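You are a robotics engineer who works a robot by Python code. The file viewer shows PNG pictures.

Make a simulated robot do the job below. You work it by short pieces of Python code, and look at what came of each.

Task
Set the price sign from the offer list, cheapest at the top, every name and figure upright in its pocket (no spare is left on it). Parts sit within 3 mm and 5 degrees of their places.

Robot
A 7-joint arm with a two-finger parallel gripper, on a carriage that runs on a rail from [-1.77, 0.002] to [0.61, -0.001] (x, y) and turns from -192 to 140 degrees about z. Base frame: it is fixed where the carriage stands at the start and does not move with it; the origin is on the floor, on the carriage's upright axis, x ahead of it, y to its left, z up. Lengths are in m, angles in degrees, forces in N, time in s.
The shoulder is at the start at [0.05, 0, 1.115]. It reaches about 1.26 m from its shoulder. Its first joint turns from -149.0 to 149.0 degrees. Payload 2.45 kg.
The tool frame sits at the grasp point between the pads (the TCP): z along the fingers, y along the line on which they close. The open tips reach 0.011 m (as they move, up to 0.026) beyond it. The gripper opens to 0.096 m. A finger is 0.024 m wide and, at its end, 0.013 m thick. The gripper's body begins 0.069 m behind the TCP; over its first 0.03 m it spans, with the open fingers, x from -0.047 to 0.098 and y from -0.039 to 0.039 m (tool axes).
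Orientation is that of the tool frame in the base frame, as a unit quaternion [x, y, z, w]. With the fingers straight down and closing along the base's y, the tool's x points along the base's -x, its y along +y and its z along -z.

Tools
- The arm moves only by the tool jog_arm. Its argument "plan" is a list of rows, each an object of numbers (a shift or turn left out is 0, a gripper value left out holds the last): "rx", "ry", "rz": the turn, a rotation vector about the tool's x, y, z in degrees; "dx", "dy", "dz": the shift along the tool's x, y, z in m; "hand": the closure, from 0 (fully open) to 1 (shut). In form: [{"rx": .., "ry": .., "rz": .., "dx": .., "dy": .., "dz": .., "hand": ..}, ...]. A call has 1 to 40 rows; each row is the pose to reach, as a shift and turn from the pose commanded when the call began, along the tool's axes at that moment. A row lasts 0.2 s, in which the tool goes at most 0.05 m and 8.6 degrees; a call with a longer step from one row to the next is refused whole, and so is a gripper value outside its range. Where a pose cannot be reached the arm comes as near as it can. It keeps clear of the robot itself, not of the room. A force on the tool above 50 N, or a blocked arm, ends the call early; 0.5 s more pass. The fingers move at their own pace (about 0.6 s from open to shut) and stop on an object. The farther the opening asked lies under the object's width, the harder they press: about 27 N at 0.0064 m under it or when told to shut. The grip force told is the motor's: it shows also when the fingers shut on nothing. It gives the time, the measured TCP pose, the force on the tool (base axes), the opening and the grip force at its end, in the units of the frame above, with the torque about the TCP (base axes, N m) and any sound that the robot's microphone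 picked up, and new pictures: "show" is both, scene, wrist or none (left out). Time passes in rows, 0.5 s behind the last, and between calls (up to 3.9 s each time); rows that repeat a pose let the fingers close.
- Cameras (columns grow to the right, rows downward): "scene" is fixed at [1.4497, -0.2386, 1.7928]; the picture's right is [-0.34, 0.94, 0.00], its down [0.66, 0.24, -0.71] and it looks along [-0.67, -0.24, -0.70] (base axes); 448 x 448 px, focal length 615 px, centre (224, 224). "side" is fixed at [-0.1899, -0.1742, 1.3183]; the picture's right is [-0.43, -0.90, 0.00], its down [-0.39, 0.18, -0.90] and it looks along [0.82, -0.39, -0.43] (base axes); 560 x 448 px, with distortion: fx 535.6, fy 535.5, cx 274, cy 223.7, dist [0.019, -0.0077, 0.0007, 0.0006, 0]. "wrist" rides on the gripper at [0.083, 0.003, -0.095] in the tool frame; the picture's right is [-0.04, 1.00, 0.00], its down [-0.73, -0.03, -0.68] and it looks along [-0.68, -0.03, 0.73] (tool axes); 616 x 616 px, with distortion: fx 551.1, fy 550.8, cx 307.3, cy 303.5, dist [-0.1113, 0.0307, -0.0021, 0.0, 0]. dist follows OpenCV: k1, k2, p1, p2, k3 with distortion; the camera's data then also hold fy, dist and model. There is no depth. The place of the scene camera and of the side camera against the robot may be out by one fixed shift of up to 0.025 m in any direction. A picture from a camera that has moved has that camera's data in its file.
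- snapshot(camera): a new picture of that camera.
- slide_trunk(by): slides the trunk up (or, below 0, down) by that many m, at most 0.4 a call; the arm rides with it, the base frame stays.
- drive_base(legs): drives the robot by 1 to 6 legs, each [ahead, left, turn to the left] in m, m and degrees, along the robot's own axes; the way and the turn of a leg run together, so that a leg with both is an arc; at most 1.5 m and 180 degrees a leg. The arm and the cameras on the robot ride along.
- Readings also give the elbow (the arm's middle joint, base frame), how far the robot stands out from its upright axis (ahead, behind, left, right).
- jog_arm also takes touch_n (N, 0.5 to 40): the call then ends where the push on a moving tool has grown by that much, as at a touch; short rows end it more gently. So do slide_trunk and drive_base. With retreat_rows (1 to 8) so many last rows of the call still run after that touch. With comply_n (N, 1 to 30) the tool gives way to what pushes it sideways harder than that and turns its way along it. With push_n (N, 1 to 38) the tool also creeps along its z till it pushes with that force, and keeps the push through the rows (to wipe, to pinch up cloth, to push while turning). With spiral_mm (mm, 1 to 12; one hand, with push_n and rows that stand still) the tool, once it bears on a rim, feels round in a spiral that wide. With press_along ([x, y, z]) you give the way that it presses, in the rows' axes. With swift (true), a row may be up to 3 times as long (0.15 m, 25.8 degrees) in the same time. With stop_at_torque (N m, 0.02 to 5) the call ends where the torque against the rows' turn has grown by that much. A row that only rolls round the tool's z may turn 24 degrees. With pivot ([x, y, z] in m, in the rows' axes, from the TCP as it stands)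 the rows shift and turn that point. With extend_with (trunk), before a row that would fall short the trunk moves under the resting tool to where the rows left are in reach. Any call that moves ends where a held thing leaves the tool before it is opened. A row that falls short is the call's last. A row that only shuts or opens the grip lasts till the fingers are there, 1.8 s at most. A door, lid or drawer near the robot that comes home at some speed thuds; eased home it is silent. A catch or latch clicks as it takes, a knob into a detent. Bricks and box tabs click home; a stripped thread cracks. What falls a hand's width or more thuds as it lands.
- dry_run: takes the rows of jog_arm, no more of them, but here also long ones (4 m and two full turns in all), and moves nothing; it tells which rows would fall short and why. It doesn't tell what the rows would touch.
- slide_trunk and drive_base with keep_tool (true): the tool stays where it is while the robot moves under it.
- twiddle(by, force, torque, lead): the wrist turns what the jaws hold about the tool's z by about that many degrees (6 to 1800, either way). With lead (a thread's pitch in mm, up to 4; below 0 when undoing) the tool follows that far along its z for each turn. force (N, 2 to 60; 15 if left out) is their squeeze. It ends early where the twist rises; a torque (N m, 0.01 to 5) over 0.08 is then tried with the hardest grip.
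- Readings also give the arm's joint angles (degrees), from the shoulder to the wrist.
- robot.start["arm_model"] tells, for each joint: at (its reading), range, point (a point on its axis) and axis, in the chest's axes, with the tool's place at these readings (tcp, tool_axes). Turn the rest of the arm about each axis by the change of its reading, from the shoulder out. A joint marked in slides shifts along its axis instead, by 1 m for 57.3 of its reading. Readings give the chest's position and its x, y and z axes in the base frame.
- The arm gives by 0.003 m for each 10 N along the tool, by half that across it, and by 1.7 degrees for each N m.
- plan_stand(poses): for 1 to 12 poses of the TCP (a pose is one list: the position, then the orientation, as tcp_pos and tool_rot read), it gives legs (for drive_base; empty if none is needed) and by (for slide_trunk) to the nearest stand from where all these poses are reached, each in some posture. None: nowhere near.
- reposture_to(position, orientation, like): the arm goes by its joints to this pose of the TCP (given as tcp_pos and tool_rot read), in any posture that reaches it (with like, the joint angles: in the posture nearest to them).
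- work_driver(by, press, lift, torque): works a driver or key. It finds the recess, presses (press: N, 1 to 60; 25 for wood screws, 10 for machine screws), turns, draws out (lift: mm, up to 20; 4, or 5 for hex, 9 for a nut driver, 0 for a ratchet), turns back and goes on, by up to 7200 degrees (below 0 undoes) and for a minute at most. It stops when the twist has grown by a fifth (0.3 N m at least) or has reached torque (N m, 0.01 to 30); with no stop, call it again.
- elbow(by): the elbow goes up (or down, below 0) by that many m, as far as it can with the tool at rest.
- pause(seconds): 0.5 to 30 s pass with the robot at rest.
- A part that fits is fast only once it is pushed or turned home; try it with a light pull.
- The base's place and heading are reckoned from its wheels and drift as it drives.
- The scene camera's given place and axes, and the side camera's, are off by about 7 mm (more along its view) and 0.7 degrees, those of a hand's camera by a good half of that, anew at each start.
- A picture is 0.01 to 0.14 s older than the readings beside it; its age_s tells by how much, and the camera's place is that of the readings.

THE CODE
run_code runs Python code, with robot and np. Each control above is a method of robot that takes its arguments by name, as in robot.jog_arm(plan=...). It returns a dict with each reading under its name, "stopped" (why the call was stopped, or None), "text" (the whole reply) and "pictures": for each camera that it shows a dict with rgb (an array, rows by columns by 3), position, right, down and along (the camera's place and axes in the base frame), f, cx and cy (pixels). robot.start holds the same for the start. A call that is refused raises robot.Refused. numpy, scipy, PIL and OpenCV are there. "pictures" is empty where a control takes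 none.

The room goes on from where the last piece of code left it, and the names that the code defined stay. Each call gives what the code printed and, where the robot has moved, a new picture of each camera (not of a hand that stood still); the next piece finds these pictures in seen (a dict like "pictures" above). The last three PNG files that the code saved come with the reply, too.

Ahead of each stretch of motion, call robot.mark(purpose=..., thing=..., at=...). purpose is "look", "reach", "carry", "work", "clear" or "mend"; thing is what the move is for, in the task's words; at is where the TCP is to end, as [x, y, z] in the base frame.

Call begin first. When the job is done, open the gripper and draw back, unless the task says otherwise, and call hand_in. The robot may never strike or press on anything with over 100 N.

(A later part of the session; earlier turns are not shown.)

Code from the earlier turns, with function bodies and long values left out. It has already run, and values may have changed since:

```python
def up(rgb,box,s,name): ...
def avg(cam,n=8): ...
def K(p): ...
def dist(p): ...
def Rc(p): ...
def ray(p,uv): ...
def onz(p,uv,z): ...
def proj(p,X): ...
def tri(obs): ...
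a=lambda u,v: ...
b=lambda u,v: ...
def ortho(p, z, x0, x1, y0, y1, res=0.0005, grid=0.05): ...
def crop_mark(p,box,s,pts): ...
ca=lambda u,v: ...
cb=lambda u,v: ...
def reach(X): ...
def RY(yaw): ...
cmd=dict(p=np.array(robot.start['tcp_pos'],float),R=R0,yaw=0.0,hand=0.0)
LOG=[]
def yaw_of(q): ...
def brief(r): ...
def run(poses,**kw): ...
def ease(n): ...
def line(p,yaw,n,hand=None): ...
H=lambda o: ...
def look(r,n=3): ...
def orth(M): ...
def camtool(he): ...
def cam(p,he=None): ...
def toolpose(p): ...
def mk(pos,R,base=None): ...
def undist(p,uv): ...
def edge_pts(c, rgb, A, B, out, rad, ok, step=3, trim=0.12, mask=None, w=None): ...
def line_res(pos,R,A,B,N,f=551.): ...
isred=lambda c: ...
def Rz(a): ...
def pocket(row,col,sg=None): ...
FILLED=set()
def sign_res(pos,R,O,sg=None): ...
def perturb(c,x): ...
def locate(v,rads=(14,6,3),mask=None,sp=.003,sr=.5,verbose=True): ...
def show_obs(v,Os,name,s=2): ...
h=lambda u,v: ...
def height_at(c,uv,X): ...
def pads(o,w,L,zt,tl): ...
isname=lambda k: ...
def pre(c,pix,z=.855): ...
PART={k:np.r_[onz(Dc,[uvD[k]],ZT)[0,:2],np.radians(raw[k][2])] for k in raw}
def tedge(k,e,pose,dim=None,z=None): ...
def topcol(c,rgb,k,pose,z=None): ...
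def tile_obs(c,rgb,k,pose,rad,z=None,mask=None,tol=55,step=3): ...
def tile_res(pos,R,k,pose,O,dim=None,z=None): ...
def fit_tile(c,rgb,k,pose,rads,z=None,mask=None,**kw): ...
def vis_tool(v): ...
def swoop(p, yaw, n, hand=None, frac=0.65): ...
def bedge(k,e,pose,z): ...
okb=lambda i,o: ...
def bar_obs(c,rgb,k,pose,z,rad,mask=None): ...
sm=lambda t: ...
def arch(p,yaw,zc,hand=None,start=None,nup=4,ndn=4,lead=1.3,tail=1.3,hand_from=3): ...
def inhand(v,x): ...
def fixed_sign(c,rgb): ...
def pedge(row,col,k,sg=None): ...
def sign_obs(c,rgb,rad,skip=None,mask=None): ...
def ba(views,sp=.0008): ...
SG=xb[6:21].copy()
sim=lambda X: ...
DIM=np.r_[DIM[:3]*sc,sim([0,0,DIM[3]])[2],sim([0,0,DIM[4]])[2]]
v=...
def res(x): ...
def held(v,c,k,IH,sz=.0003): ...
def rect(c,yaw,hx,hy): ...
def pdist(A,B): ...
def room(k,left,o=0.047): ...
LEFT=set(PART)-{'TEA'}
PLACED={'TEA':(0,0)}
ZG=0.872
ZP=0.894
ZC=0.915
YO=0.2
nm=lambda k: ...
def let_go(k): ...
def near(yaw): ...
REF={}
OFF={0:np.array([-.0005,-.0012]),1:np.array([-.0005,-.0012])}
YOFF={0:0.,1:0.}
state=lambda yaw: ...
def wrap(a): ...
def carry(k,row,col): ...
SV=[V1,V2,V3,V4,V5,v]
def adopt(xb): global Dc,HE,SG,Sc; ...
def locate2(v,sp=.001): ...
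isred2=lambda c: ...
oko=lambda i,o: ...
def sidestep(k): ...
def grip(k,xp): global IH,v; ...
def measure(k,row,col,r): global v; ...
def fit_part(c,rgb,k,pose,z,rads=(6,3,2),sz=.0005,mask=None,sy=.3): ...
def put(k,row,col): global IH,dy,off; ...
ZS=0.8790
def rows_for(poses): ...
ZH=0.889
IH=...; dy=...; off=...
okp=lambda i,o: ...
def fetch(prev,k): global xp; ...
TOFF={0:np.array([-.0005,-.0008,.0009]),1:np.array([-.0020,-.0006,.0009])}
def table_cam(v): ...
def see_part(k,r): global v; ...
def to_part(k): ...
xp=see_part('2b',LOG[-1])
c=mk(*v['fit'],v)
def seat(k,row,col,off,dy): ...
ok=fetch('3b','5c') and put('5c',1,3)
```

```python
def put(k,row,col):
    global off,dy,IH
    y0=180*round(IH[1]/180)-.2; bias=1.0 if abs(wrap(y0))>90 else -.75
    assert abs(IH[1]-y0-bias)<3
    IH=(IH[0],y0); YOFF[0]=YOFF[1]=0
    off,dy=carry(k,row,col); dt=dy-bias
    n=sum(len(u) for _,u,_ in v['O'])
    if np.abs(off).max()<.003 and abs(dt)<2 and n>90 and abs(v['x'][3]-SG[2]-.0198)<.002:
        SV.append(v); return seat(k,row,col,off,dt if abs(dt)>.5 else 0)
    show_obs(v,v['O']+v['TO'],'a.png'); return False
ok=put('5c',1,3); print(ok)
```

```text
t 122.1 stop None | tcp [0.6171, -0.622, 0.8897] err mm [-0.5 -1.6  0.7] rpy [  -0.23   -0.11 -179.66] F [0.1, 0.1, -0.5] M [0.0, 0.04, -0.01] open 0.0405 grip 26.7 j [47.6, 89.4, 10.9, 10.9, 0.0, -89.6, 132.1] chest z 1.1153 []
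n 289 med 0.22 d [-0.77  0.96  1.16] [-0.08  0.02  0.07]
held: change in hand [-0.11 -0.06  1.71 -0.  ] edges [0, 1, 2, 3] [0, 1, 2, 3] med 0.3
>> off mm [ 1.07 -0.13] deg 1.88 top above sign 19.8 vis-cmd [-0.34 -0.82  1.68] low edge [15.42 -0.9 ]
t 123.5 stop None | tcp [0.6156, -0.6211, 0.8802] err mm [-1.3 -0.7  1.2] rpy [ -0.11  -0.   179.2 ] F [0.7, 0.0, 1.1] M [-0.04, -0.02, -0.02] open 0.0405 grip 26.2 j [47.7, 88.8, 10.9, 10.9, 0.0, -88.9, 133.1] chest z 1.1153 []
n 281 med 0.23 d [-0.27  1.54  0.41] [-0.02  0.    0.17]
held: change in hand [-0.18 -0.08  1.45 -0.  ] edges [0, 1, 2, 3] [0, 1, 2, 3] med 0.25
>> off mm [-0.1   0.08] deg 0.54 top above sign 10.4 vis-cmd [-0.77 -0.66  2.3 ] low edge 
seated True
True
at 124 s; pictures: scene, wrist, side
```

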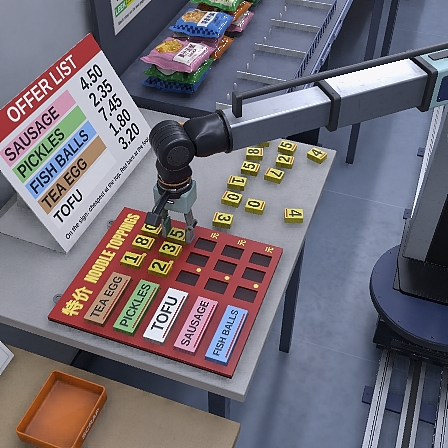

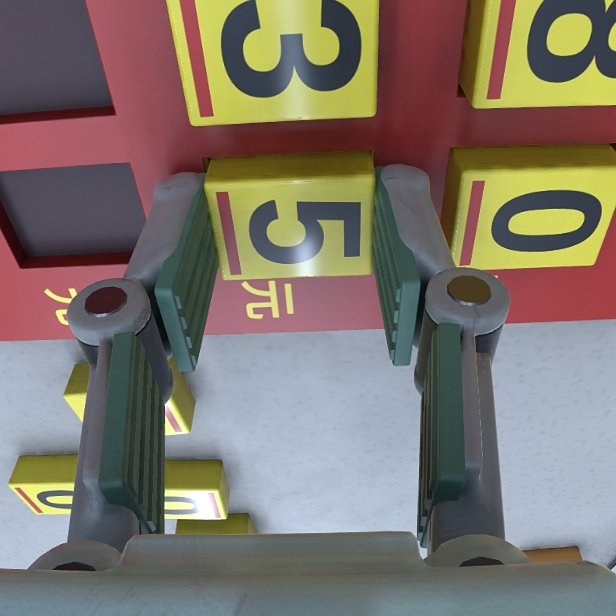

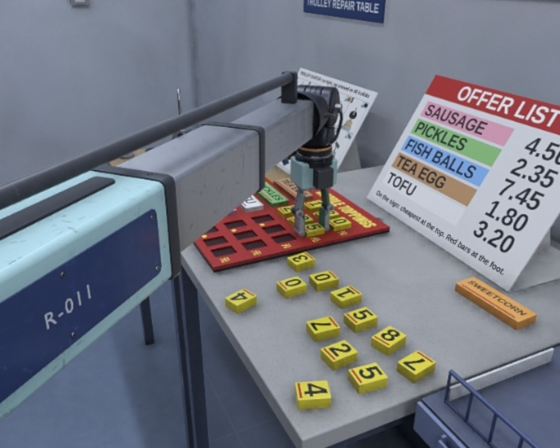

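```python
ok=fetch('5c','3a') and put('3a',2,1); print(ok)
```

```text
t 124.3 stop None | tcp [0.6156, -0.6207, 0.8799] err mm [-1.3 -0.3  0.9] rpy [ -0.11  -0.   179.2 ] F [0.0, 0.0, -0.2] M [0.02, 0.02, 0.02] open 0.0473 grip 0.1 j [47.6, 88.7, 10.9, 10.9, 0.0, -88.8, 133.1] chest z 1.1153 []
t 126.4 stop None | tcp [0.5312, -0.5542, 0.8955] err mm [-0.8 -1.3  1.5] rpy [   0.24    0.1  -172.66] F [-0.4, -0.3, 0.2] M [0.0, 0.01, 0.01] open 0.0473 grip 0.0 j [49.0, 89.7, 7.8, 7.8, 0.0, -89.6, 123.7] chest z 1.1153 []
seen 3a vs map [-0.22  0.37 -1.51] edges [0, 1, 2, 3] [0, 1, 2, 3] n 200 med 0.25
room [(33.9, '0c'), (47.0, '0a')]
t 128.0 stop None | tcp [0.531, -0.5532, 0.8714] err mm [-0.8 -1.1 -0.6] rpy [   0.11   -0.01 -173.35] F [-0.9, -0.3, 0.2] M [0.0, 0.01, -0.02] open 0.0401 grip 16.7 j [49.0, 87.9, 7.8, 7.8, 0.0, -87.9, 124.2] chest z 1.1153 []
in hand [ 0.25  0.49 17.08] -1.55 edges [0, 1, 2, 3] [0, 1, 2, 3] med 0.3 free z 0.12 bar [ 12.7  -12.63]
t 133.9 stop None | tcp [0.711, -0.561, 0.8894] err mm [-1.5 -0.7  0.4] rpy [-0.11  0.11 -0.11] F [0.6, 0.5, 0.2] M [-0.04, -0.03, 0.04] open 0.0401 grip 26.5 j [40.3, 89.4, 11.7, 11.7, -0.2, -89.5, -40.2] chest z 1.1153 []
n 355 med 0.17 d [-0.52  0.12  0.36] [-0.02  0.01  0.11]
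held: change in hand [-0.03  0.06 -1.17 -0.  ] edges [0, 1, 2, 3] [0, 1, 2, 3] med 0.27
>> off mm [-0.08  0.37] deg -1.43 top above sign 19.9 vis-cmd [-0.29 -0.94  1.45] low edge [-15.2    1.12]
t 135.3 stop None | tcp [0.7114, -0.5608, 0.8798] err mm [-1.1 -0.4  0.8] rpy [-0.11  0.    0.8 ] F [0.2, -0.4, 0.3] M [-0.01, -0.01, 0.0] open 0.0401 grip 26.3 j [40.3, 88.8, 11.7, 11.7, -0.2, -88.8, -41.0] chest z 1.1153 []
n 350 med 0.19 d [-0.97 -0.37  0.28] [-0.06  0.08 -0.01]
held: change in hand [-0.07  0.08 -1.3  -0.  ] edges [0, 1, 2, 3] [0, 1, 2, 3] med 0.28
>> off mm [ 0.1  -0.21] deg -0.75 top above sign 10.2 vis-cmd [-0.11 -1.36  1.7 ] low edge 
seated True
True
at 135 s; pictures: scene, wrist, side
```

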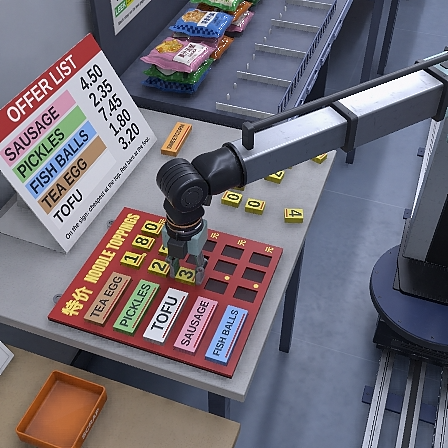

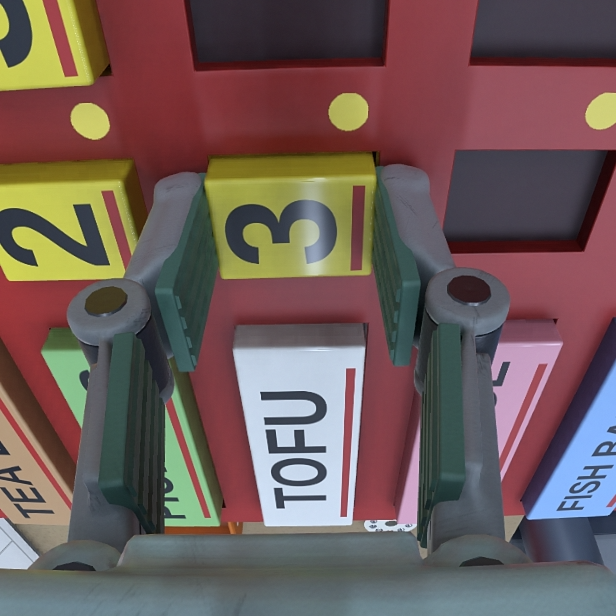

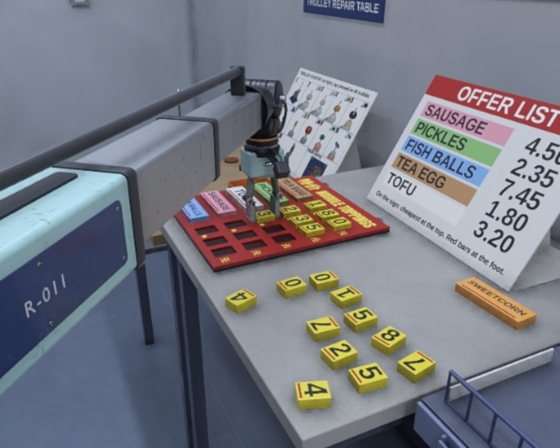

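```python
ok=fetch('3a','2a') and put('2a',2,2); print(ok)
if ok:
    let_go('2a'); xp=to_part('0c'); c=mk(*v['fit'],v)
    x,O,B,f=fit_part(c,v['rgb'],'0a',PART['0a'],DIM[3],rads=(9,4,2),sz=1e-5); print((x[:3]-PART['0a'])*[1e3,1e3,57.3],len(f))
    show_obs(v,v['TO']+O+B,'a.png')
```

```text
t 136.1 stop None | tcp [0.7119, -0.5621, 0.8794] err mm [-0.6 -1.7  0.4] rpy [-0.11  0.    0.8 ] F [0.9, 0.2, 0.1] M [-0.01, -0.02, 0.0] open 0.0468 grip 0.1 j [40.3, 88.7, 11.7, 11.7, -0.1, -88.7, -41.0] chest z 1.1153 []
t 139.8 stop None | tcp [0.2876, -0.4822, 0.8926] err mm [-1.  -1.6 -1.4] rpy [-0.11  0.12  4.81] F [0.5, 1.0, 0.6] M [0.03, 0.0, 0.03] open 0.0468 grip 0.2 j [63.7, 89.5, 2.2, 2.2, 0.0, -89.4, -68.6] chest z 1.1153 []
seen 2a vs map [-0.29 -0.   -1.54] edges [0, 1, 2, 3] [0, 1, 2, 3] n 201 med 0.25
room [(18.5, '8a'), (27.3, '5b')]
t 142.0 stop None | tcp [0.2873, -0.4821, 0.8712] err mm [-1.  -1.1 -0.8] rpy [-0.23  0.01  4.36] F [0.3, -0.8, -0.5] M [0.01, -0.01, 0.0] open 0.04 grip 26.1 j [63.8, 87.2, 2.2, 2.2, -0.1, -87.2, -68.1] chest z 1.1153 []
in hand [-0.52  0.58 16.95] -0.87 edges [0, 1, 2, 3] [0, 1, 2, 3] med 0.25 free z -0.03 bar [ 12.74 -12.64]
t 145.3 stop None | tcp [0.6584, -0.5603, 0.8893] err mm [-1.4 -0.1  0.3] rpy [-0.34  0.    0.23] F [0.9, -0.1, -0.2] M [0.02, -0.01, 0.0] open 0.04 grip 26.4 j [42.6, 89.3, 10.5, 10.5, -0.3, -89.2, -42.7] chest z 1.1153 []
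n 478 med 0.19 d [-0.24 -0.51 -0.42] [-0.02  0.01  0.  ]
held: change in hand [ 0.02 -0.03 -0.51  0.  ] edges [0, 1, 2, 3] [0, 1, 2, 3] med 0.24
>> off mm [-0.43  0.13] deg -0.58 top above sign 18.9 vis-cmd [-0.6  -1.09  0.35] low edge [-15.19   1.15]
t 146.7 stop None | tcp [0.6585, -0.5613, 0.8801] err mm [-1.5 -1.   1.1] rpy [-0.34  0.    0.23] F [0.4, 0.2, -0.2] M [0.01, -0.03, 0.01] open 0.04 grip 26.0 j [42.6, 88.7, 10.5, 10.5, -0.2, -88.7, -42.7] chest z 1.1153 []
n 475 med 0.2 d [-1.13  0.4  -0.22] [ 0.03  0.06 -0.09]
held: change in hand [ 0.04 -0.04 -0.47  0.  ] edges [0, 1, 2, 3] [0, 1, 2, 3] med 0.22
>> off mm [-0.54  0.11] deg -0.54 top above sign 10.4 vis-cmd [-0.94 -1.04  1.82] low edge 
seated True
True
t 147.4 stop None | tcp [0.6587, -0.5617, 0.8791] err mm [-1.3 -1.4  0.1] rpy [-0.34  0.    0.23] F [-1.2, 0.3, 0.3] M [0.02, 0.0, -0.01] open 0.0467 grip 0.1 j [42.6, 88.7, 10.5, 10.5, -0.2, -88.6, -42.7] chest z 1.1153 []
t 150.0 stop None | tcp [0.4626, -0.4989, 0.8938] err mm [-1.8 -0.6 -0.2] rpy [-0.01 -0.23  3.21] F [0.3, 0.7, -0.3] M [0.0, 0.03, -0.02] open 0.0467 grip 0.1 j [50.4, 89.6, 5.4, 5.4, 0.1, -89.5, -53.6] chest z 1.1153 []
seen 0c vs map [-0.08  1.07 -0.86] edges [0, 1, 2, 3] [0, 1, 2, 3] n 204 med 0.27
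[-0.2198516   0.93380966  0.50267786] 181
at 150 s; pictures: scene, wrist, side, a.png
```

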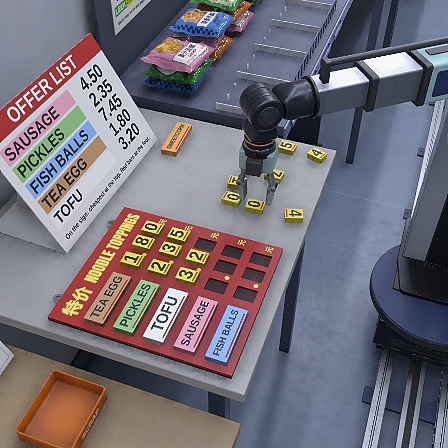

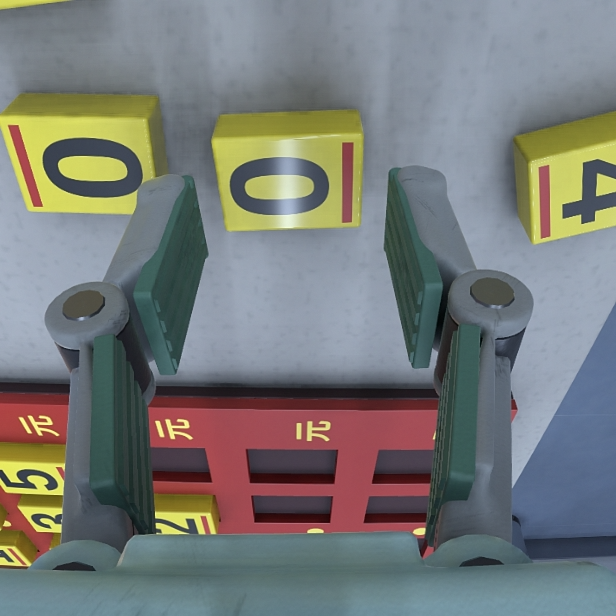

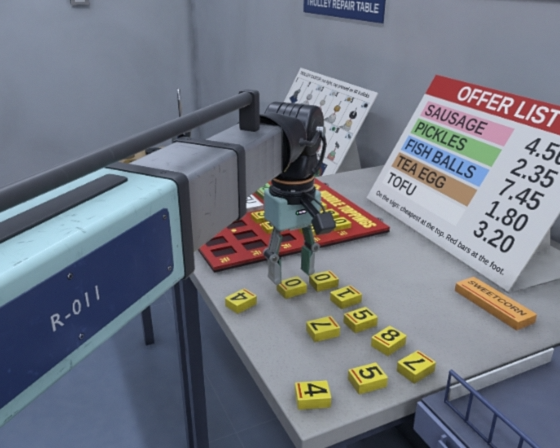

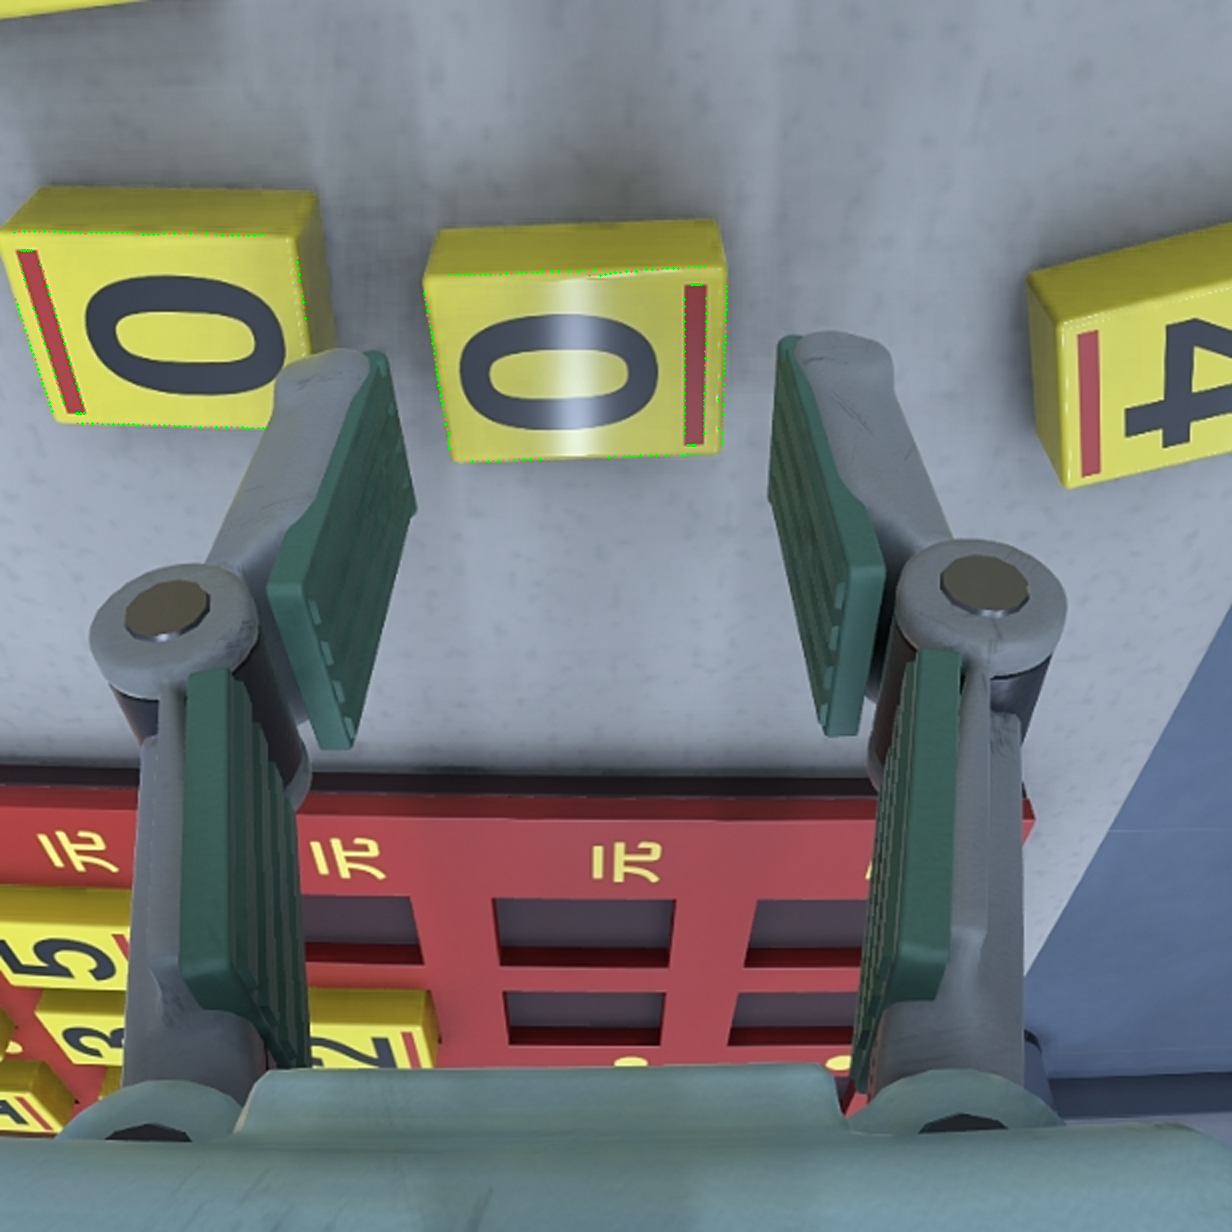

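```python
xp[2]+=np.radians(.7)
ok=grip('0c',xp) and put('0c',2,3); print(ok)
```

```text
room [(-0.2, '0a'), (28.7, '4a')]
t 151.6 stop None | tcp [0.4624, -0.4991, 0.8729] err mm [-2.  -1.4  0.9] rpy [-0.01 -0.23  2.75] F [-0.3, 0.3, -0.2] M [0.01, 0.04, -0.04] open 0.0403 grip 17.2 j [50.4, 87.7, 5.4, 5.4, 0.1, -87.6, -53.3] chest z 1.1153 []
in hand [-0.01  0.63 17.16] -1.17 edges [0, 1, 2, 3] [0, 1, 2, 3] med 0.36 free z -0.56 bar [ 12.64 -12.58]
t 153.9 stop None | tcp [0.614, -0.561, 0.89] err mm [-2.6 -0.7  1. ] rpy [-0.23  0.12  0.34] F [0.4, -0.3, -0.6] M [0.01, 0.0, 0.04] open 0.0403 grip 25.9 j [44.8, 89.4, 9.6, 9.6, -0.1, -89.3, -45.1] chest z 1.1153 []
n 413 med 0.25 d [-1.05  0.17  0.67] [-0.13  0.02 -0.03]
held: change in hand [-0.02 -0.14 -0.76 -0.  ] edges [0, 1, 2, 3] [0, 1, 2, 3] med 0.25
>> off mm [-0.82 -0.35] deg -0.69 top above sign 20.3 vis-cmd [-1.36 -1.33  1.95] low edge [-15.18   0.93]
t 155.2 stop None | tcp [0.6155, -0.5616, 0.8801] err mm [-1.5 -1.4  1.1] rpy [-0.23  0.12  0.34] F [-1.8, -0.7, 2.6] M [-0.02, 0.01, -0.02] open 0.0403 grip 26.5 j [44.8, 88.7, 9.6, 9.6, -0.1, -88.7, -45.0] chest z 1.1153 []
n 373 med 0.25 d [-1.3   0.69 -0.43] [-0.07  0.05 -0.06]
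held: change in hand [-0.05 -0.14 -0.86 -0.  ] edges [0, 1, 2, 3] [0, 1, 2, 3] med 0.28
>> off mm [-0.09 -0.18] deg -0.8 top above sign 10.9 vis-cmd [-0.99 -1.36  2.5 ] low edge 
seated True
True
at 155 s; pictures: scene, wrist, side
```

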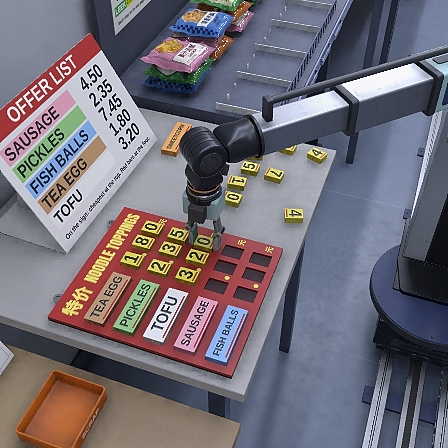

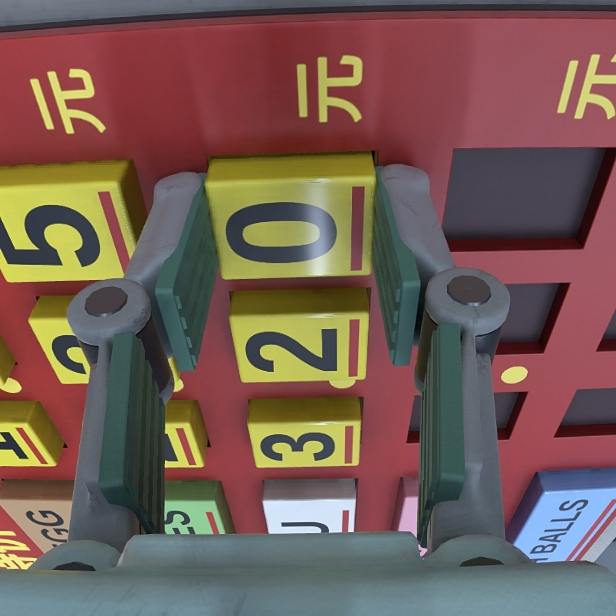

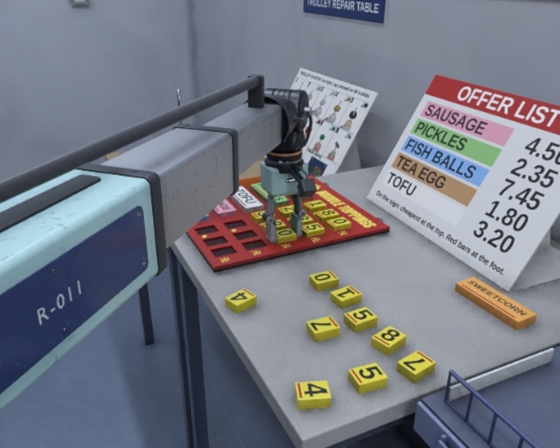

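```python
ok=fetch('0c','4a')
if ok:
    t=robot.dry_run(plan=rows_for(arch(np.r_[pocket(3,1)[:2],ZH],-179.9,ZC)))['text']; print(t)
    ok=t.startswith('every row') and put('4a',3,1)
print(ok)
```

```text
t 155.9 stop None | tcp [0.6161, -0.5602, 0.8798] err mm [-0.9 -0.   0.8] rpy [-0.23  0.    0.34] F [0.6, -0.3, -0.8] M [-0.02, -0.02, -0.03] open 0.0468 grip 0.0 j [44.8, 88.6, 9.6, 9.6, 0.0, -88.5, -45.1] chest z 1.1153 []
t 158.6 stop None | tcp [0.4604, -0.411, 0.8945] err mm [-1.4 -0.2  0.5] rpy [-0.23  0.04 17.61] F [0.3, -0.7, -0.3] M [0.0, 0.0, -0.01] open 0.0468 grip 0.0 j [45.1, 89.6, 3.4, 3.4, -0.1, -89.4, -62.7] chest z 1.1153 []
seen 4a vs map [ 1.8  -1.28  1.27] edges [0, 1, 2, 3] [0, 1, 2, 3] n 207 med 0.32
room [(111.8, '7b'), (85.6, '0a')]
t 160.9 stop None | tcp [0.4619, -0.4135, 0.8724] err mm [-1.9 -1.   0.4] rpy [-0.23  0.04 18.06] F [-0.5, -0.1, -0.1] M [0.02, 0.01, -0.01] open 0.0399 grip 27.0 j [45.1, 87.4, 3.5, 3.5, -0.1, -87.2, -63.2] chest z 1.1153 []
in hand [-0.02 -0.08 17.17] -178.67 edges [0, 1, 2, 3] [0, 1, 2, 3] med 0.28 free z 0.2 bar [ 12.64 -12.71]
every row is in reach
t 167.4 stop None | tcp [0.7128, -0.5009, 0.89] err mm [-0.4 -0.5  1. ] rpy [  -0.     -0.11 -179.66] F [0.1, 0.1, -0.8] M [0.02, -0.03, 0.04] open 0.0399 grip 26.2 j [37.1, 89.4, 10.6, 10.6, 0.0, -89.4, 142.6] chest z 1.1153 []
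n 510 med 0.17 d [-0.33  1.1   0.78] [ 0.04 -0.07  0.08]
held: change in hand [-0.06  0.    1.23 -0.  ] edges [0, 1, 2, 3] [0, 1, 2, 3] med 0.26
>> off mm [-0.37  0.39] deg 1.39 top above sign 19.5 vis-cmd [-1.47 -0.3   1.09] low edge [15.21 -1.17]
t 168.7 stop None | tcp [0.712, -0.5004, 0.8799] err mm [-1.4  0.2  0.9] rpy [   0.      0.   -179.66] F [0.0, 0.2, 0.5] M [0.06, 0.01, 0.0] open 0.0399 grip 26.5 j [37.1, 88.7, 10.6, 10.6, 0.0, -88.8, 142.6] chest z 1.1153 []
n 467 med 0.18 d [-0.85  1.21 -0.55] [-0.04  0.03 -0.04]
held: change in hand [-0.15  0.01  0.9  -0.  ] edges [0, 1, 2, 3] [0, 1, 2, 3] med 0.24
>> off mm [-0.27 -0.18] deg 1.08 top above sign 10.3 vis-cmd [-1.48 -0.69  1.96] low edge 
seated True
True
at 169 s; pictures: scene, wrist, side
```

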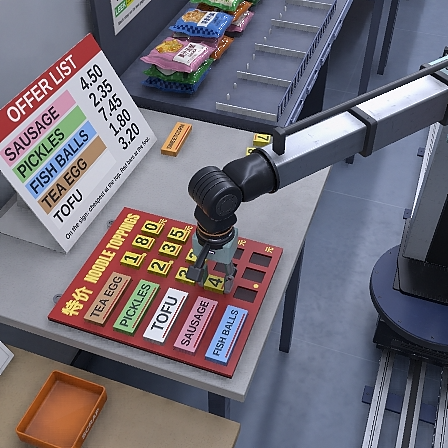

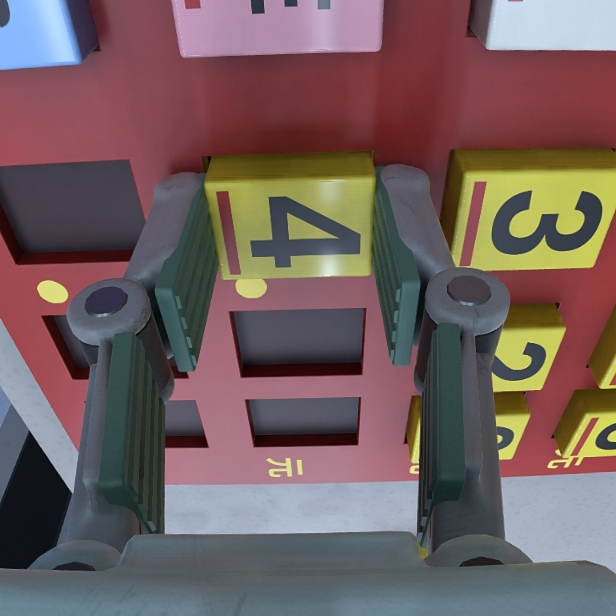

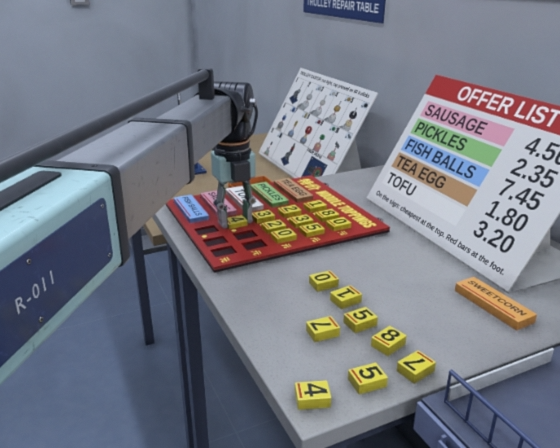

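```python
ok=fetch('4a','5a') and put('5a',3,2); print(ok)
if ok: ok=fetch('5a','0a') and put('0a',3,3); print(ok)
```

```text
t 169.5 stop None | tcp [0.7128, -0.502, 0.8776] err mm [-0.6 -1.4 -1.4] rpy [  -0.11    0.   -179.66] F [-0.6, -0.2, 1.0] M [0.02, 0.01, 0.02] open 0.0467 grip 0.0 j [37.2, 88.7, 10.6, 10.6, 0.0, -88.7, 142.5] chest z 1.1153 []
t 172.8 stop None | tcp [0.3411, -0.5516, 0.8933] err mm [-3.1 -0.8 -0.7] rpy [   0.11   -0.   -177.48] F [-0.1, 0.1, -0.1] M [0.0, 0.0, -0.02] open 0.0467 grip 0.0 j [62.0, 89.6, 4.7, 4.7, -0.2, -89.5, 115.4] chest z 1.1153 []
seen 5a vs map [ 0.46 -0.96  0.28] edges [0, 1, 2, 3] [0, 1, 2, 3] n 203 med 0.26
room [(27.5, '8a'), (2.7, '7b')]
t 174.5 stop None | tcp [0.3429, -0.5516, 0.8729] err mm [-1.8  0.1  0.9] rpy [   0.11   -0.12 -177.82] F [0.0, -0.4, -0.5] M [-0.01, 0.02, 0.02] open 0.0402 grip 16.4 j [62.0, 87.6, 4.7, 4.7, -0.2, -87.6, 116.0] chest z 1.1153 []
in hand [-0.39 -0.16 17.28] -179.3 edges [0, 1, 2, 3] [0, 1, 2, 3] med 0.3 free z -0.23 bar [ 12.62 -12.68]
t 177.6 stop None | tcp [0.6606, -0.5023, 0.8892] err mm [-1.3 -1.9  0.2] rpy [  -0.     -0.11 -179.54] F [-0.9, 0.2, 0.0] M [-0.01, 0.02, -0.01] open 0.0402 grip 26.4 j [39.4, 89.4, 9.5, 9.5, -0.1, -89.4, 140.3] chest z 1.1153 []
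n 457 med 0.15 d [-0.92  0.38  1.33] [-0.04 -0.01  0.08]
held: change in hand [ 0.09 -0.11  1.17 -0.  ] edges [0, 1, 2, 3] [0, 1, 2, 3] med 0.28
>> off mm [-0.03 -0.82] deg 1.4 top above sign 19.9 vis-cmd [-1.4  -1.36  1.65] low edge [15.26 -1.09]
t 179.0 stop None | tcp [0.6608, -0.5007, 0.8811] err mm [-1.1 -0.7  2.1] rpy [  -0.     -0.23 -179.54] F [0.0, 0.3, 0.8] M [0.02, 0.02, 0.02] open 0.0402 grip 26.3 j [39.3, 88.7, 9.5, 9.5, -0.1, -88.8, 140.3] chest z 1.1153 []
n 458 med 0.17 d [0.86 1.08 0.93] [-0.06  0.02  0.02]
held: change in hand [ 0.08 -0.1   1.14 -0.  ] edges [0, 1, 2, 3] [0, 1, 2, 3] med 0.27
>> off mm [-0.23  0.22] deg 1.35 top above sign 10.3 vis-cmd [-1.64 -0.75  2.07] low edge 
seated True
True
t 179.8 stop None | tcp [0.6594, -0.5013, 0.8788] err mm [-2.5 -1.3 -0.2] rpy [  0.11  -0.11 179.89] F [0.3, 0.0, -0.7] M [-0.01, 0.01, -0.01] open 0.0467 grip 0.0 j [39.3, 88.6, 9.5, 9.5, -0.1, -88.7, 140.8] chest z 1.1153 []
t 182.3 stop None | tcp [0.4598, -0.5578, 0.8929] err mm [-0.9 -1.5 -1.1] rpy [  0.     0.   179.43] F [0.6, 0.4, -0.1] M [0.05, 0.04, 0.01] open 0.0467 grip 0.1 j [53.7, 89.6, 6.6, 6.6, 0.0, -89.6, 126.9] chest z 1.1153 []
seen 0a vs map [ 0.2  -0.35 -1.69] edges [0, 1, 2, 3] [0, 1, 2, 3] n 198 med 0.25
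room [(34.0, '1a'), (26.7, '1a')]
t 183.9 stop None | tcp [0.4598, -0.5573, 0.8727] err mm [-1.1 -1.1  0.7] rpy [ -0.     0.11 178.28] F [0.2, 0.0, -0.7] M [0.01, 0.03, -0.02] open 0.0399 grip 16.3 j [53.7, 87.8, 6.6, 6.6, 0.0, -87.8, 128.0] chest z 1.1153 []
in hand [ 0.14  0.44 17.3 ] -1.2 edges [0, 1, 2, 3] [0, 1, 2, 3] med 0.22 free z 0.07 bar [ 12.64 -12.63]
t 190.0 stop None | tcp [0.6144, -0.5011, 0.889] err mm [-2.6 -1.1  0. ] rpy [-0.11 -0.11  0.11] F [0.4, 0.5, 0.0] M [0.03, -0.02, 0.0] open 0.0399 grip 26.3 j [41.6, 89.3, 8.4, 8.4, 0.0, -89.2, -41.6] chest z 1.1153 []
n 351 med 0.16 d [-0.51 -0.17  0.  ] [-0.02  0.01  0.01]
held: change in hand [-0.06  0.13 -0.91  0.  ] edges [0, 1, 2, 3] [0, 1, 2, 3] med 0.28
>> off mm [-0.42 -0.12] deg -1.1 top above sign 19.0 vis-cmd [-1.18 -1.5   0.77] low edge [-15.17   1.16]
t 191.5 stop None | tcp [0.6155, -0.5017, 0.8805] err mm [-1.8 -1.7  1.5] rpy [-0.11  0.    0.11] F [-1.0, -0.9, 3.0] M [0.08, 0.0, 0.0] open 0.0399 grip 26.2 j [41.5, 88.6, 8.5, 8.5, 0.0, -88.5, -41.5] chest z 1.1153 []
n 358 med 0.24 d [-1.09  0.67  1.04] [-0.06  0.02  0.01]
held: change in hand [-0.02  0.12 -0.76  0.  ] edges [0, 1, 2, 3] [0, 1, 2, 3] med 0.24
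>> off mm [-0.03  0.09] deg -0.99 top above sign 10.4 vis-cmd [-1.   -1.31  2.11] low edge 
seated True
True
at 192 s; pictures: scene, wrist, side
```

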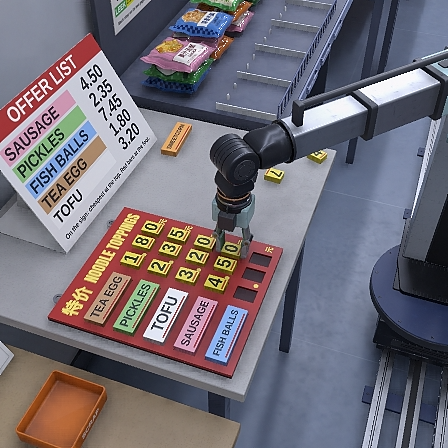

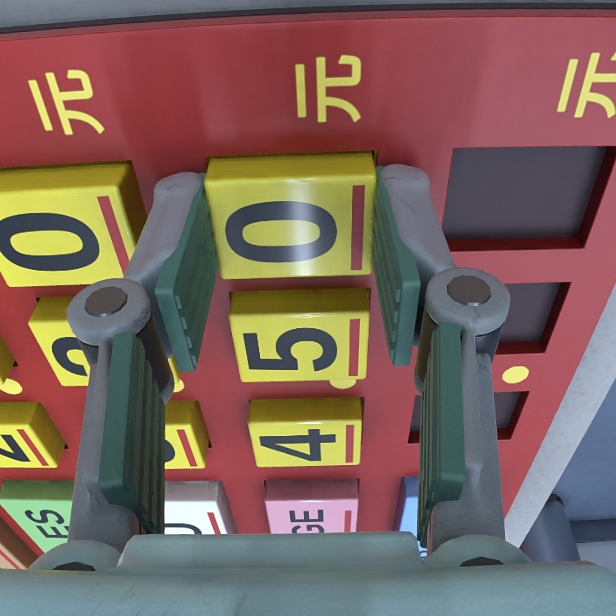

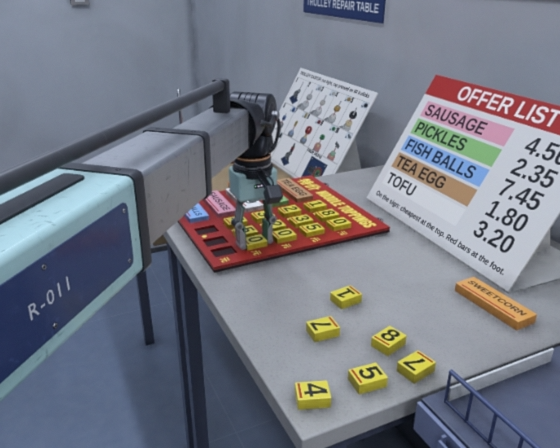

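```python
def survey(vv,c):
    out={}
    for k,rc in PLACED.items():
        pk=pocket(*rc)
        if rc not in vv['skip'] or np.linalg.norm(pk[:2]-vv['cmd'][0][:2])>.075 or np.linalg.norm(pk[:2]-vv['cmd'][0][:2])<.01: continue
        try: x,O,B,f=fit_part(c,vv['rgb'],k,np.r_[pk[:2],SG[3]],SG[2]+.010,sz=.003)
        except Exception: continue
        if len(O)>=3 and len(B)==4: out[k]=np.round(np.r_[(x[:2]-pk[:2])*1e3,np.degrees(x[2]-SG[3]),(x[3]-SG[2])*1e3],1).tolist()
    return out
for vv in SV[10:]: print(np.round(vv['cmd'][1]),survey(vv,mk(*vv['fit'],vv)))
p4=np.r_[PART['4b'][:2]+[.002,.0006],ZG]; q4=RY(-199.5).as_quat().tolist()
print(p4,np.linalg.norm(p4[:2]-[.0509,0]))
qs=RY(-180).as_quat().tolist()
print(robot.plan_stand(poses=[p4.tolist()+q4,[p4[0],p4[1],ZC]+q4,[.66,-.44,.879]+qs,[.616,-.44,.879]+qs,[.236,-.49,ZG]+qs]))
```

```text
0.0 {'1b': [-1.1, -0.4, -0.1, 10.7]}
-180.0 {}
-180.0 {'1b': [0.1, -0.1, 2.2, 10.4]}
-180.0 {'8b': [1.1, 0.3, 1.2, 10.6]}
-180.0 {'0b': [0.6, 0.2, 1.3, 10.8]}
0.0 {}
0.0 {'3a': [-0.7, -0.5, -0.8, 10.8]}
0.0 {'2a': [-1.1, -0.1, -0.6, 11.1]}
-180.0 {'3a': [0.5, -0.3, 1.3, 10.1]}
-180.0 {'2a': [0.3, 0.2, 1.3, 10.5]}
0.0 {'5a': [-1.1, 0.1, -0.9, 10.3]}
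[ 0.24079062 -0.41396487  0.872     ] 0.4554397417004656
{'stopped': None, 'text': 'legs: [[-0.0739, 0.0001, 0.0]]\nby: 0.0', 'legs': [[-0.0739, 0.0001, 0.0]], 'by': 0.0, 'pictures': {}}
at 192 s; pictures: scene, wrist, side
```

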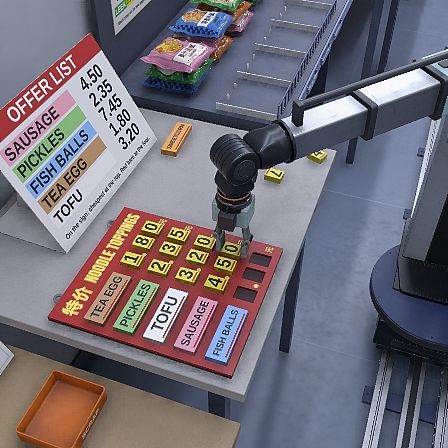

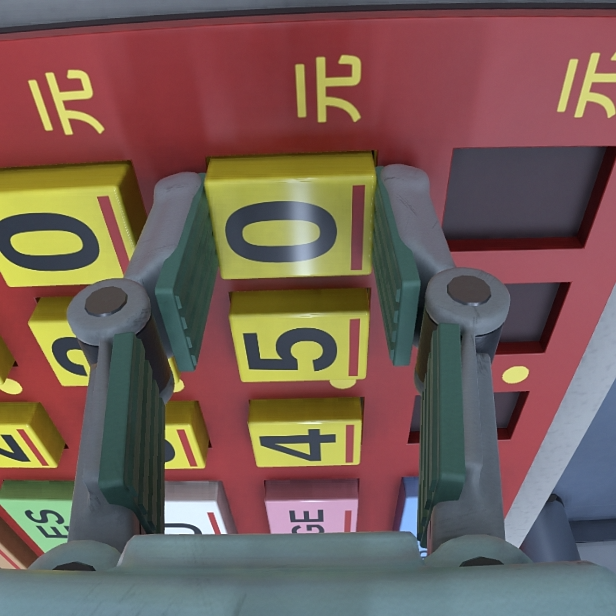

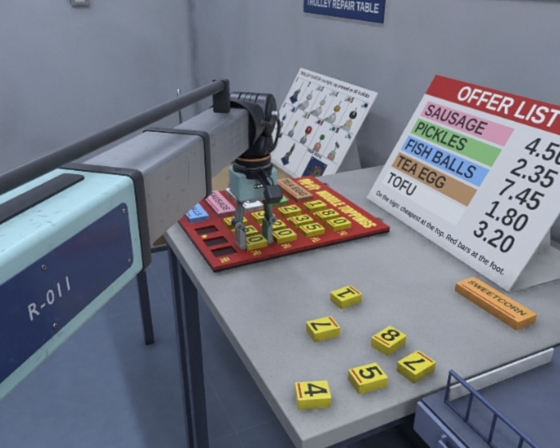

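```python
PROUD=0.0100
def measure(k,row,col,r):
    global v
    v=look(r); v['skip']=FILLED|({(row,col)} if cmd['p'][2]<.885 else set())
    c=locate(v,rads=(12,5,2.5),sp=SP,sr=SR)
    if sum(len(u) for _,u,_ in v['O'])<120: c=locate2(v,SP)
    x=held(v,c,k,IH,sz=1e-5)
    off=x[:2]-pocket(row,col)[:2]; dy=wrap(np.degrees(x[2]-SG[3]))
    print('>> off mm',np.round(off*1e3,2),'deg',np.round(dy,2),'top above sign',np.round((x[3]-SG[2])*1e3,1),'vis-cmd',np.round((vis_tool(v)[0]-cmd['p'])*1e3,2))
    v['x']=x; return off,dy
SP=.001; SR=.08
ok=fetch('0a','7b') and put('7b',4,1); print(ok)
```

```text
t 192.5 stop None | tcp [0.615, -0.5006, 0.8801] err mm [-2.3 -0.6  1.1] rpy [0.   0.   0.11] F [-0.2, 0.1, -0.5] M [-0.02, 0.01, 0.04] open 0.0468 grip 0.1 j [41.5, 88.5, 8.5, 8.5, 0.0, -88.5, -41.5] chest z 1.1152 []
t 195.4 stop None | tcp [0.3462, -0.4927, 0.8942] err mm [-1.5 -1.4  0.2] rpy [ 0.11  0.12 -4.24] F [1.2, 0.2, -0.1] M [0.01, 0.0, 0.0] open 0.0468 grip 0.1 j [59.0, 89.6, 3.3, 3.3, -0.1, -89.6, -54.7] chest z 1.1153 []
seen 7b vs map [-0.52  1.72  1.25] edges [0, 1, 2, 3] [0, 1, 2, 3] n 196 med 0.22
room [(82.3, '8a'), (35.0, '1a')]
t 197.2 stop None | tcp [0.3455, -0.4918, 0.8731] err mm [-1.7 -1.8  1.1] rpy [-0.    0.11 -4.01] F [-0.4, 0.2, 0.1] M [0.03, -0.02, 0.05] open 0.0402 grip 16.7 j [58.9, 87.4, 3.3, 3.3, -0.1, -87.4, -55.0] chest z 1.1153 []
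in hand [-0.53 -0.08 17.44] -178.79 edges [0, 1, 2, 3] [0, 1, 2, 3] med 0.21 free z -0.01 bar [ 12.61 -12.65]
t 203.0 stop None | tcp [0.7123, -0.4399, 0.8903] err mm [-1.9  0.4  1.3] rpy [   0.11   -0.11 -179.66] F [-0.1, 0.8, 0.2] M [-0.04, 0.02, -0.02] open 0.0402 grip 26.1 j [33.6, 89.4, 9.6, 9.6, 0.0, -89.4, 146.1] chest z 1.1153 []
n 348 med 0.09 d [-0.67  0.67  0.41] [-0.05  0.09 -0.  ]
held: change in hand [ 0.11  0.06  1.88 -0.  ] edges [0, 1, 2, 3] [0, 1, 2, 3] med 0.28
>> off mm [0.01 1.18] deg 2.04 top above sign 19.2 vis-cmd [-1.57  0.43  1.12]
t 204.4 stop None | tcp [0.7139, -0.4411, 0.8804] err mm [-0.3  0.   1.4] rpy [ -0.     0.11 179.2 ] F [-0.6, 1.5, 1.0] M [0.06, 0.01, -0.01] open 0.0402 grip 26.0 j [33.7, 88.7, 9.7, 9.7, 0.1, -88.8, 147.2] chest z 1.1153 []
n 327 med 0.11 d [-0.46 -0.05  0.2 ] [-0.13  0.05  0.11]
held: change in hand [ 0.01  0.08  1.64 -0.  ] edges [0, 1, 2, 3] [0, 1, 2, 3] med 0.24
>> off mm [-0.29 -0.18] deg 0.64 top above sign 9.8 vis-cmd [-1.78 -0.22  1.69]
seated True
True
at 204 s; pictures: scene, wrist, side
```

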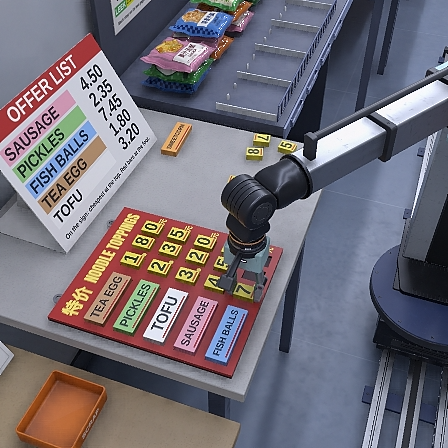

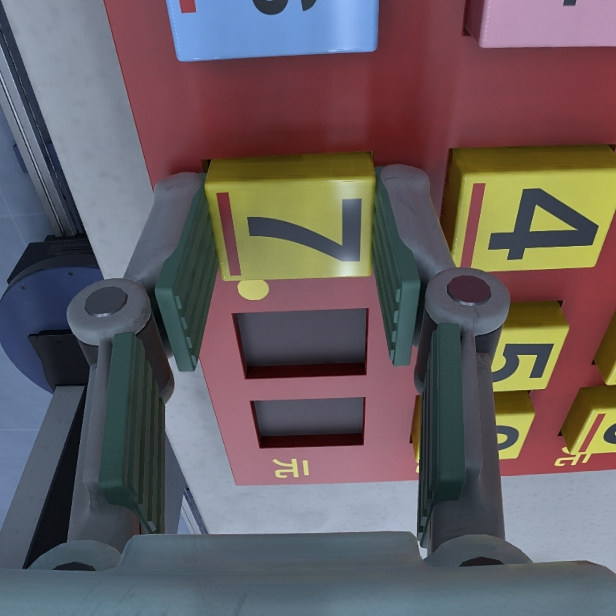

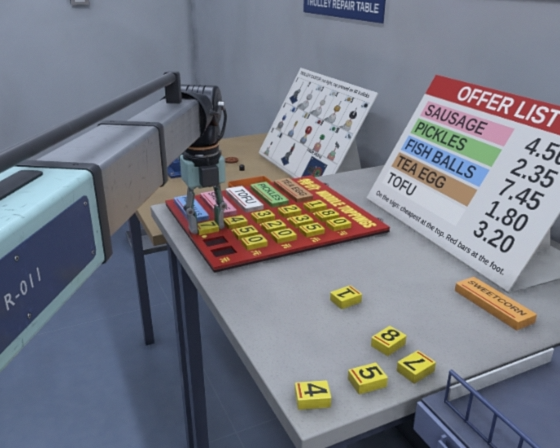

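```python
let_go('7b')
robot.mark(purpose='reach',thing='figure 4',at=p4.tolist())
r0=run(arch([p4[0]+.074,p4[1],.896],np.degrees(PART['4b'][2])-180-.6,ZC))
r=robot.drive_base(legs=[[-.074,0,0]]); LOG.append(r); print(r['text'])
cmd['p']=cmd['p']+np.r_[(np.array(r['chest position'])-r0['chest position'])[:2],0]; brief(r)
xp=see_part('4b',r); show_obs(v,v['TO'],'a.png'); print(toolpose(v)[0]-cmd['p'])
```

```text
t 205.2 stop None | tcp [0.7127, -0.4409, 0.8787] err mm [-1.5  0.2 -0.3] rpy [ -0.     0.11 179.08] F [0.0, 0.1, -1.0] M [0.03, -0.03, 0.03] open 0.0467 grip 0.1 j [33.7, 88.6, 9.6, 9.6, 0.1, -88.6, 147.2] chest z 1.1153 []
t 208.6 stop None | tcp [0.3125, -0.4147, 0.8969] err mm [-2.3 -0.7  0.9] rpy [  0.13  -0.09 159.85] F [0.0, -0.3, 0.8] M [0.0, -0.02, 0.0] open 0.0467 grip 0.1 j [57.6, 89.8, 0.9, 0.9, -0.1, -89.7, 142.6] chest z 1.1153 []
time: 209.8
tcp_pos: [0.2385, -0.4143, 0.8965]
tool_rot: [0.985, -0.175, -0.001, 0.001]
wrist_force: [0.4, 0.1, -0.6]
wrist_torque: [-0.04, -0.01, -0.02]
opening: 0.0467
gripper_force: 0.0
joint angles: [57.5, 89.7, 0.9, 0.9, -0.1, -89.7, 142.6]
elbow: [0.1877, -0.329, 1.1107]
trunk travel left (down, up): [-0.62, 0.09]
robot x, y, heading: [-0.0756, -0.0043, -0.1]
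stands out: [0.894, 1.906, 0.249, 0.467]
chest position: [-0.0749, -0.0008, 1.1154]
chest axes: [[1.0, 0.0, 0.0002], [0.0, 1.0, 0.0], [-0.0002, 0.0, 1.0]]
t 209.8 stop None | tcp [0.2385, -0.4143, 0.8965] err mm [-0.5  0.6  0.5] rpy [  0.13  -0.09 159.85] F [0.4, 0.1, -0.6] M [-0.04, -0.01, -0.02] open 0.0467 grip 0.0 j [57.5, 89.7, 0.9, 0.9, -0.1, -89.7, 142.6] chest z 1.1154 []
seen 4b vs map [-2.17 -1.89 -0.09] edges [0, 1, 2, 3] [0, 1, 2, 3] n 203 med 0.26
[0.0019418  0.00067532 0.00075826]
at 210 s; pictures: scene, wrist, side, a.png
```

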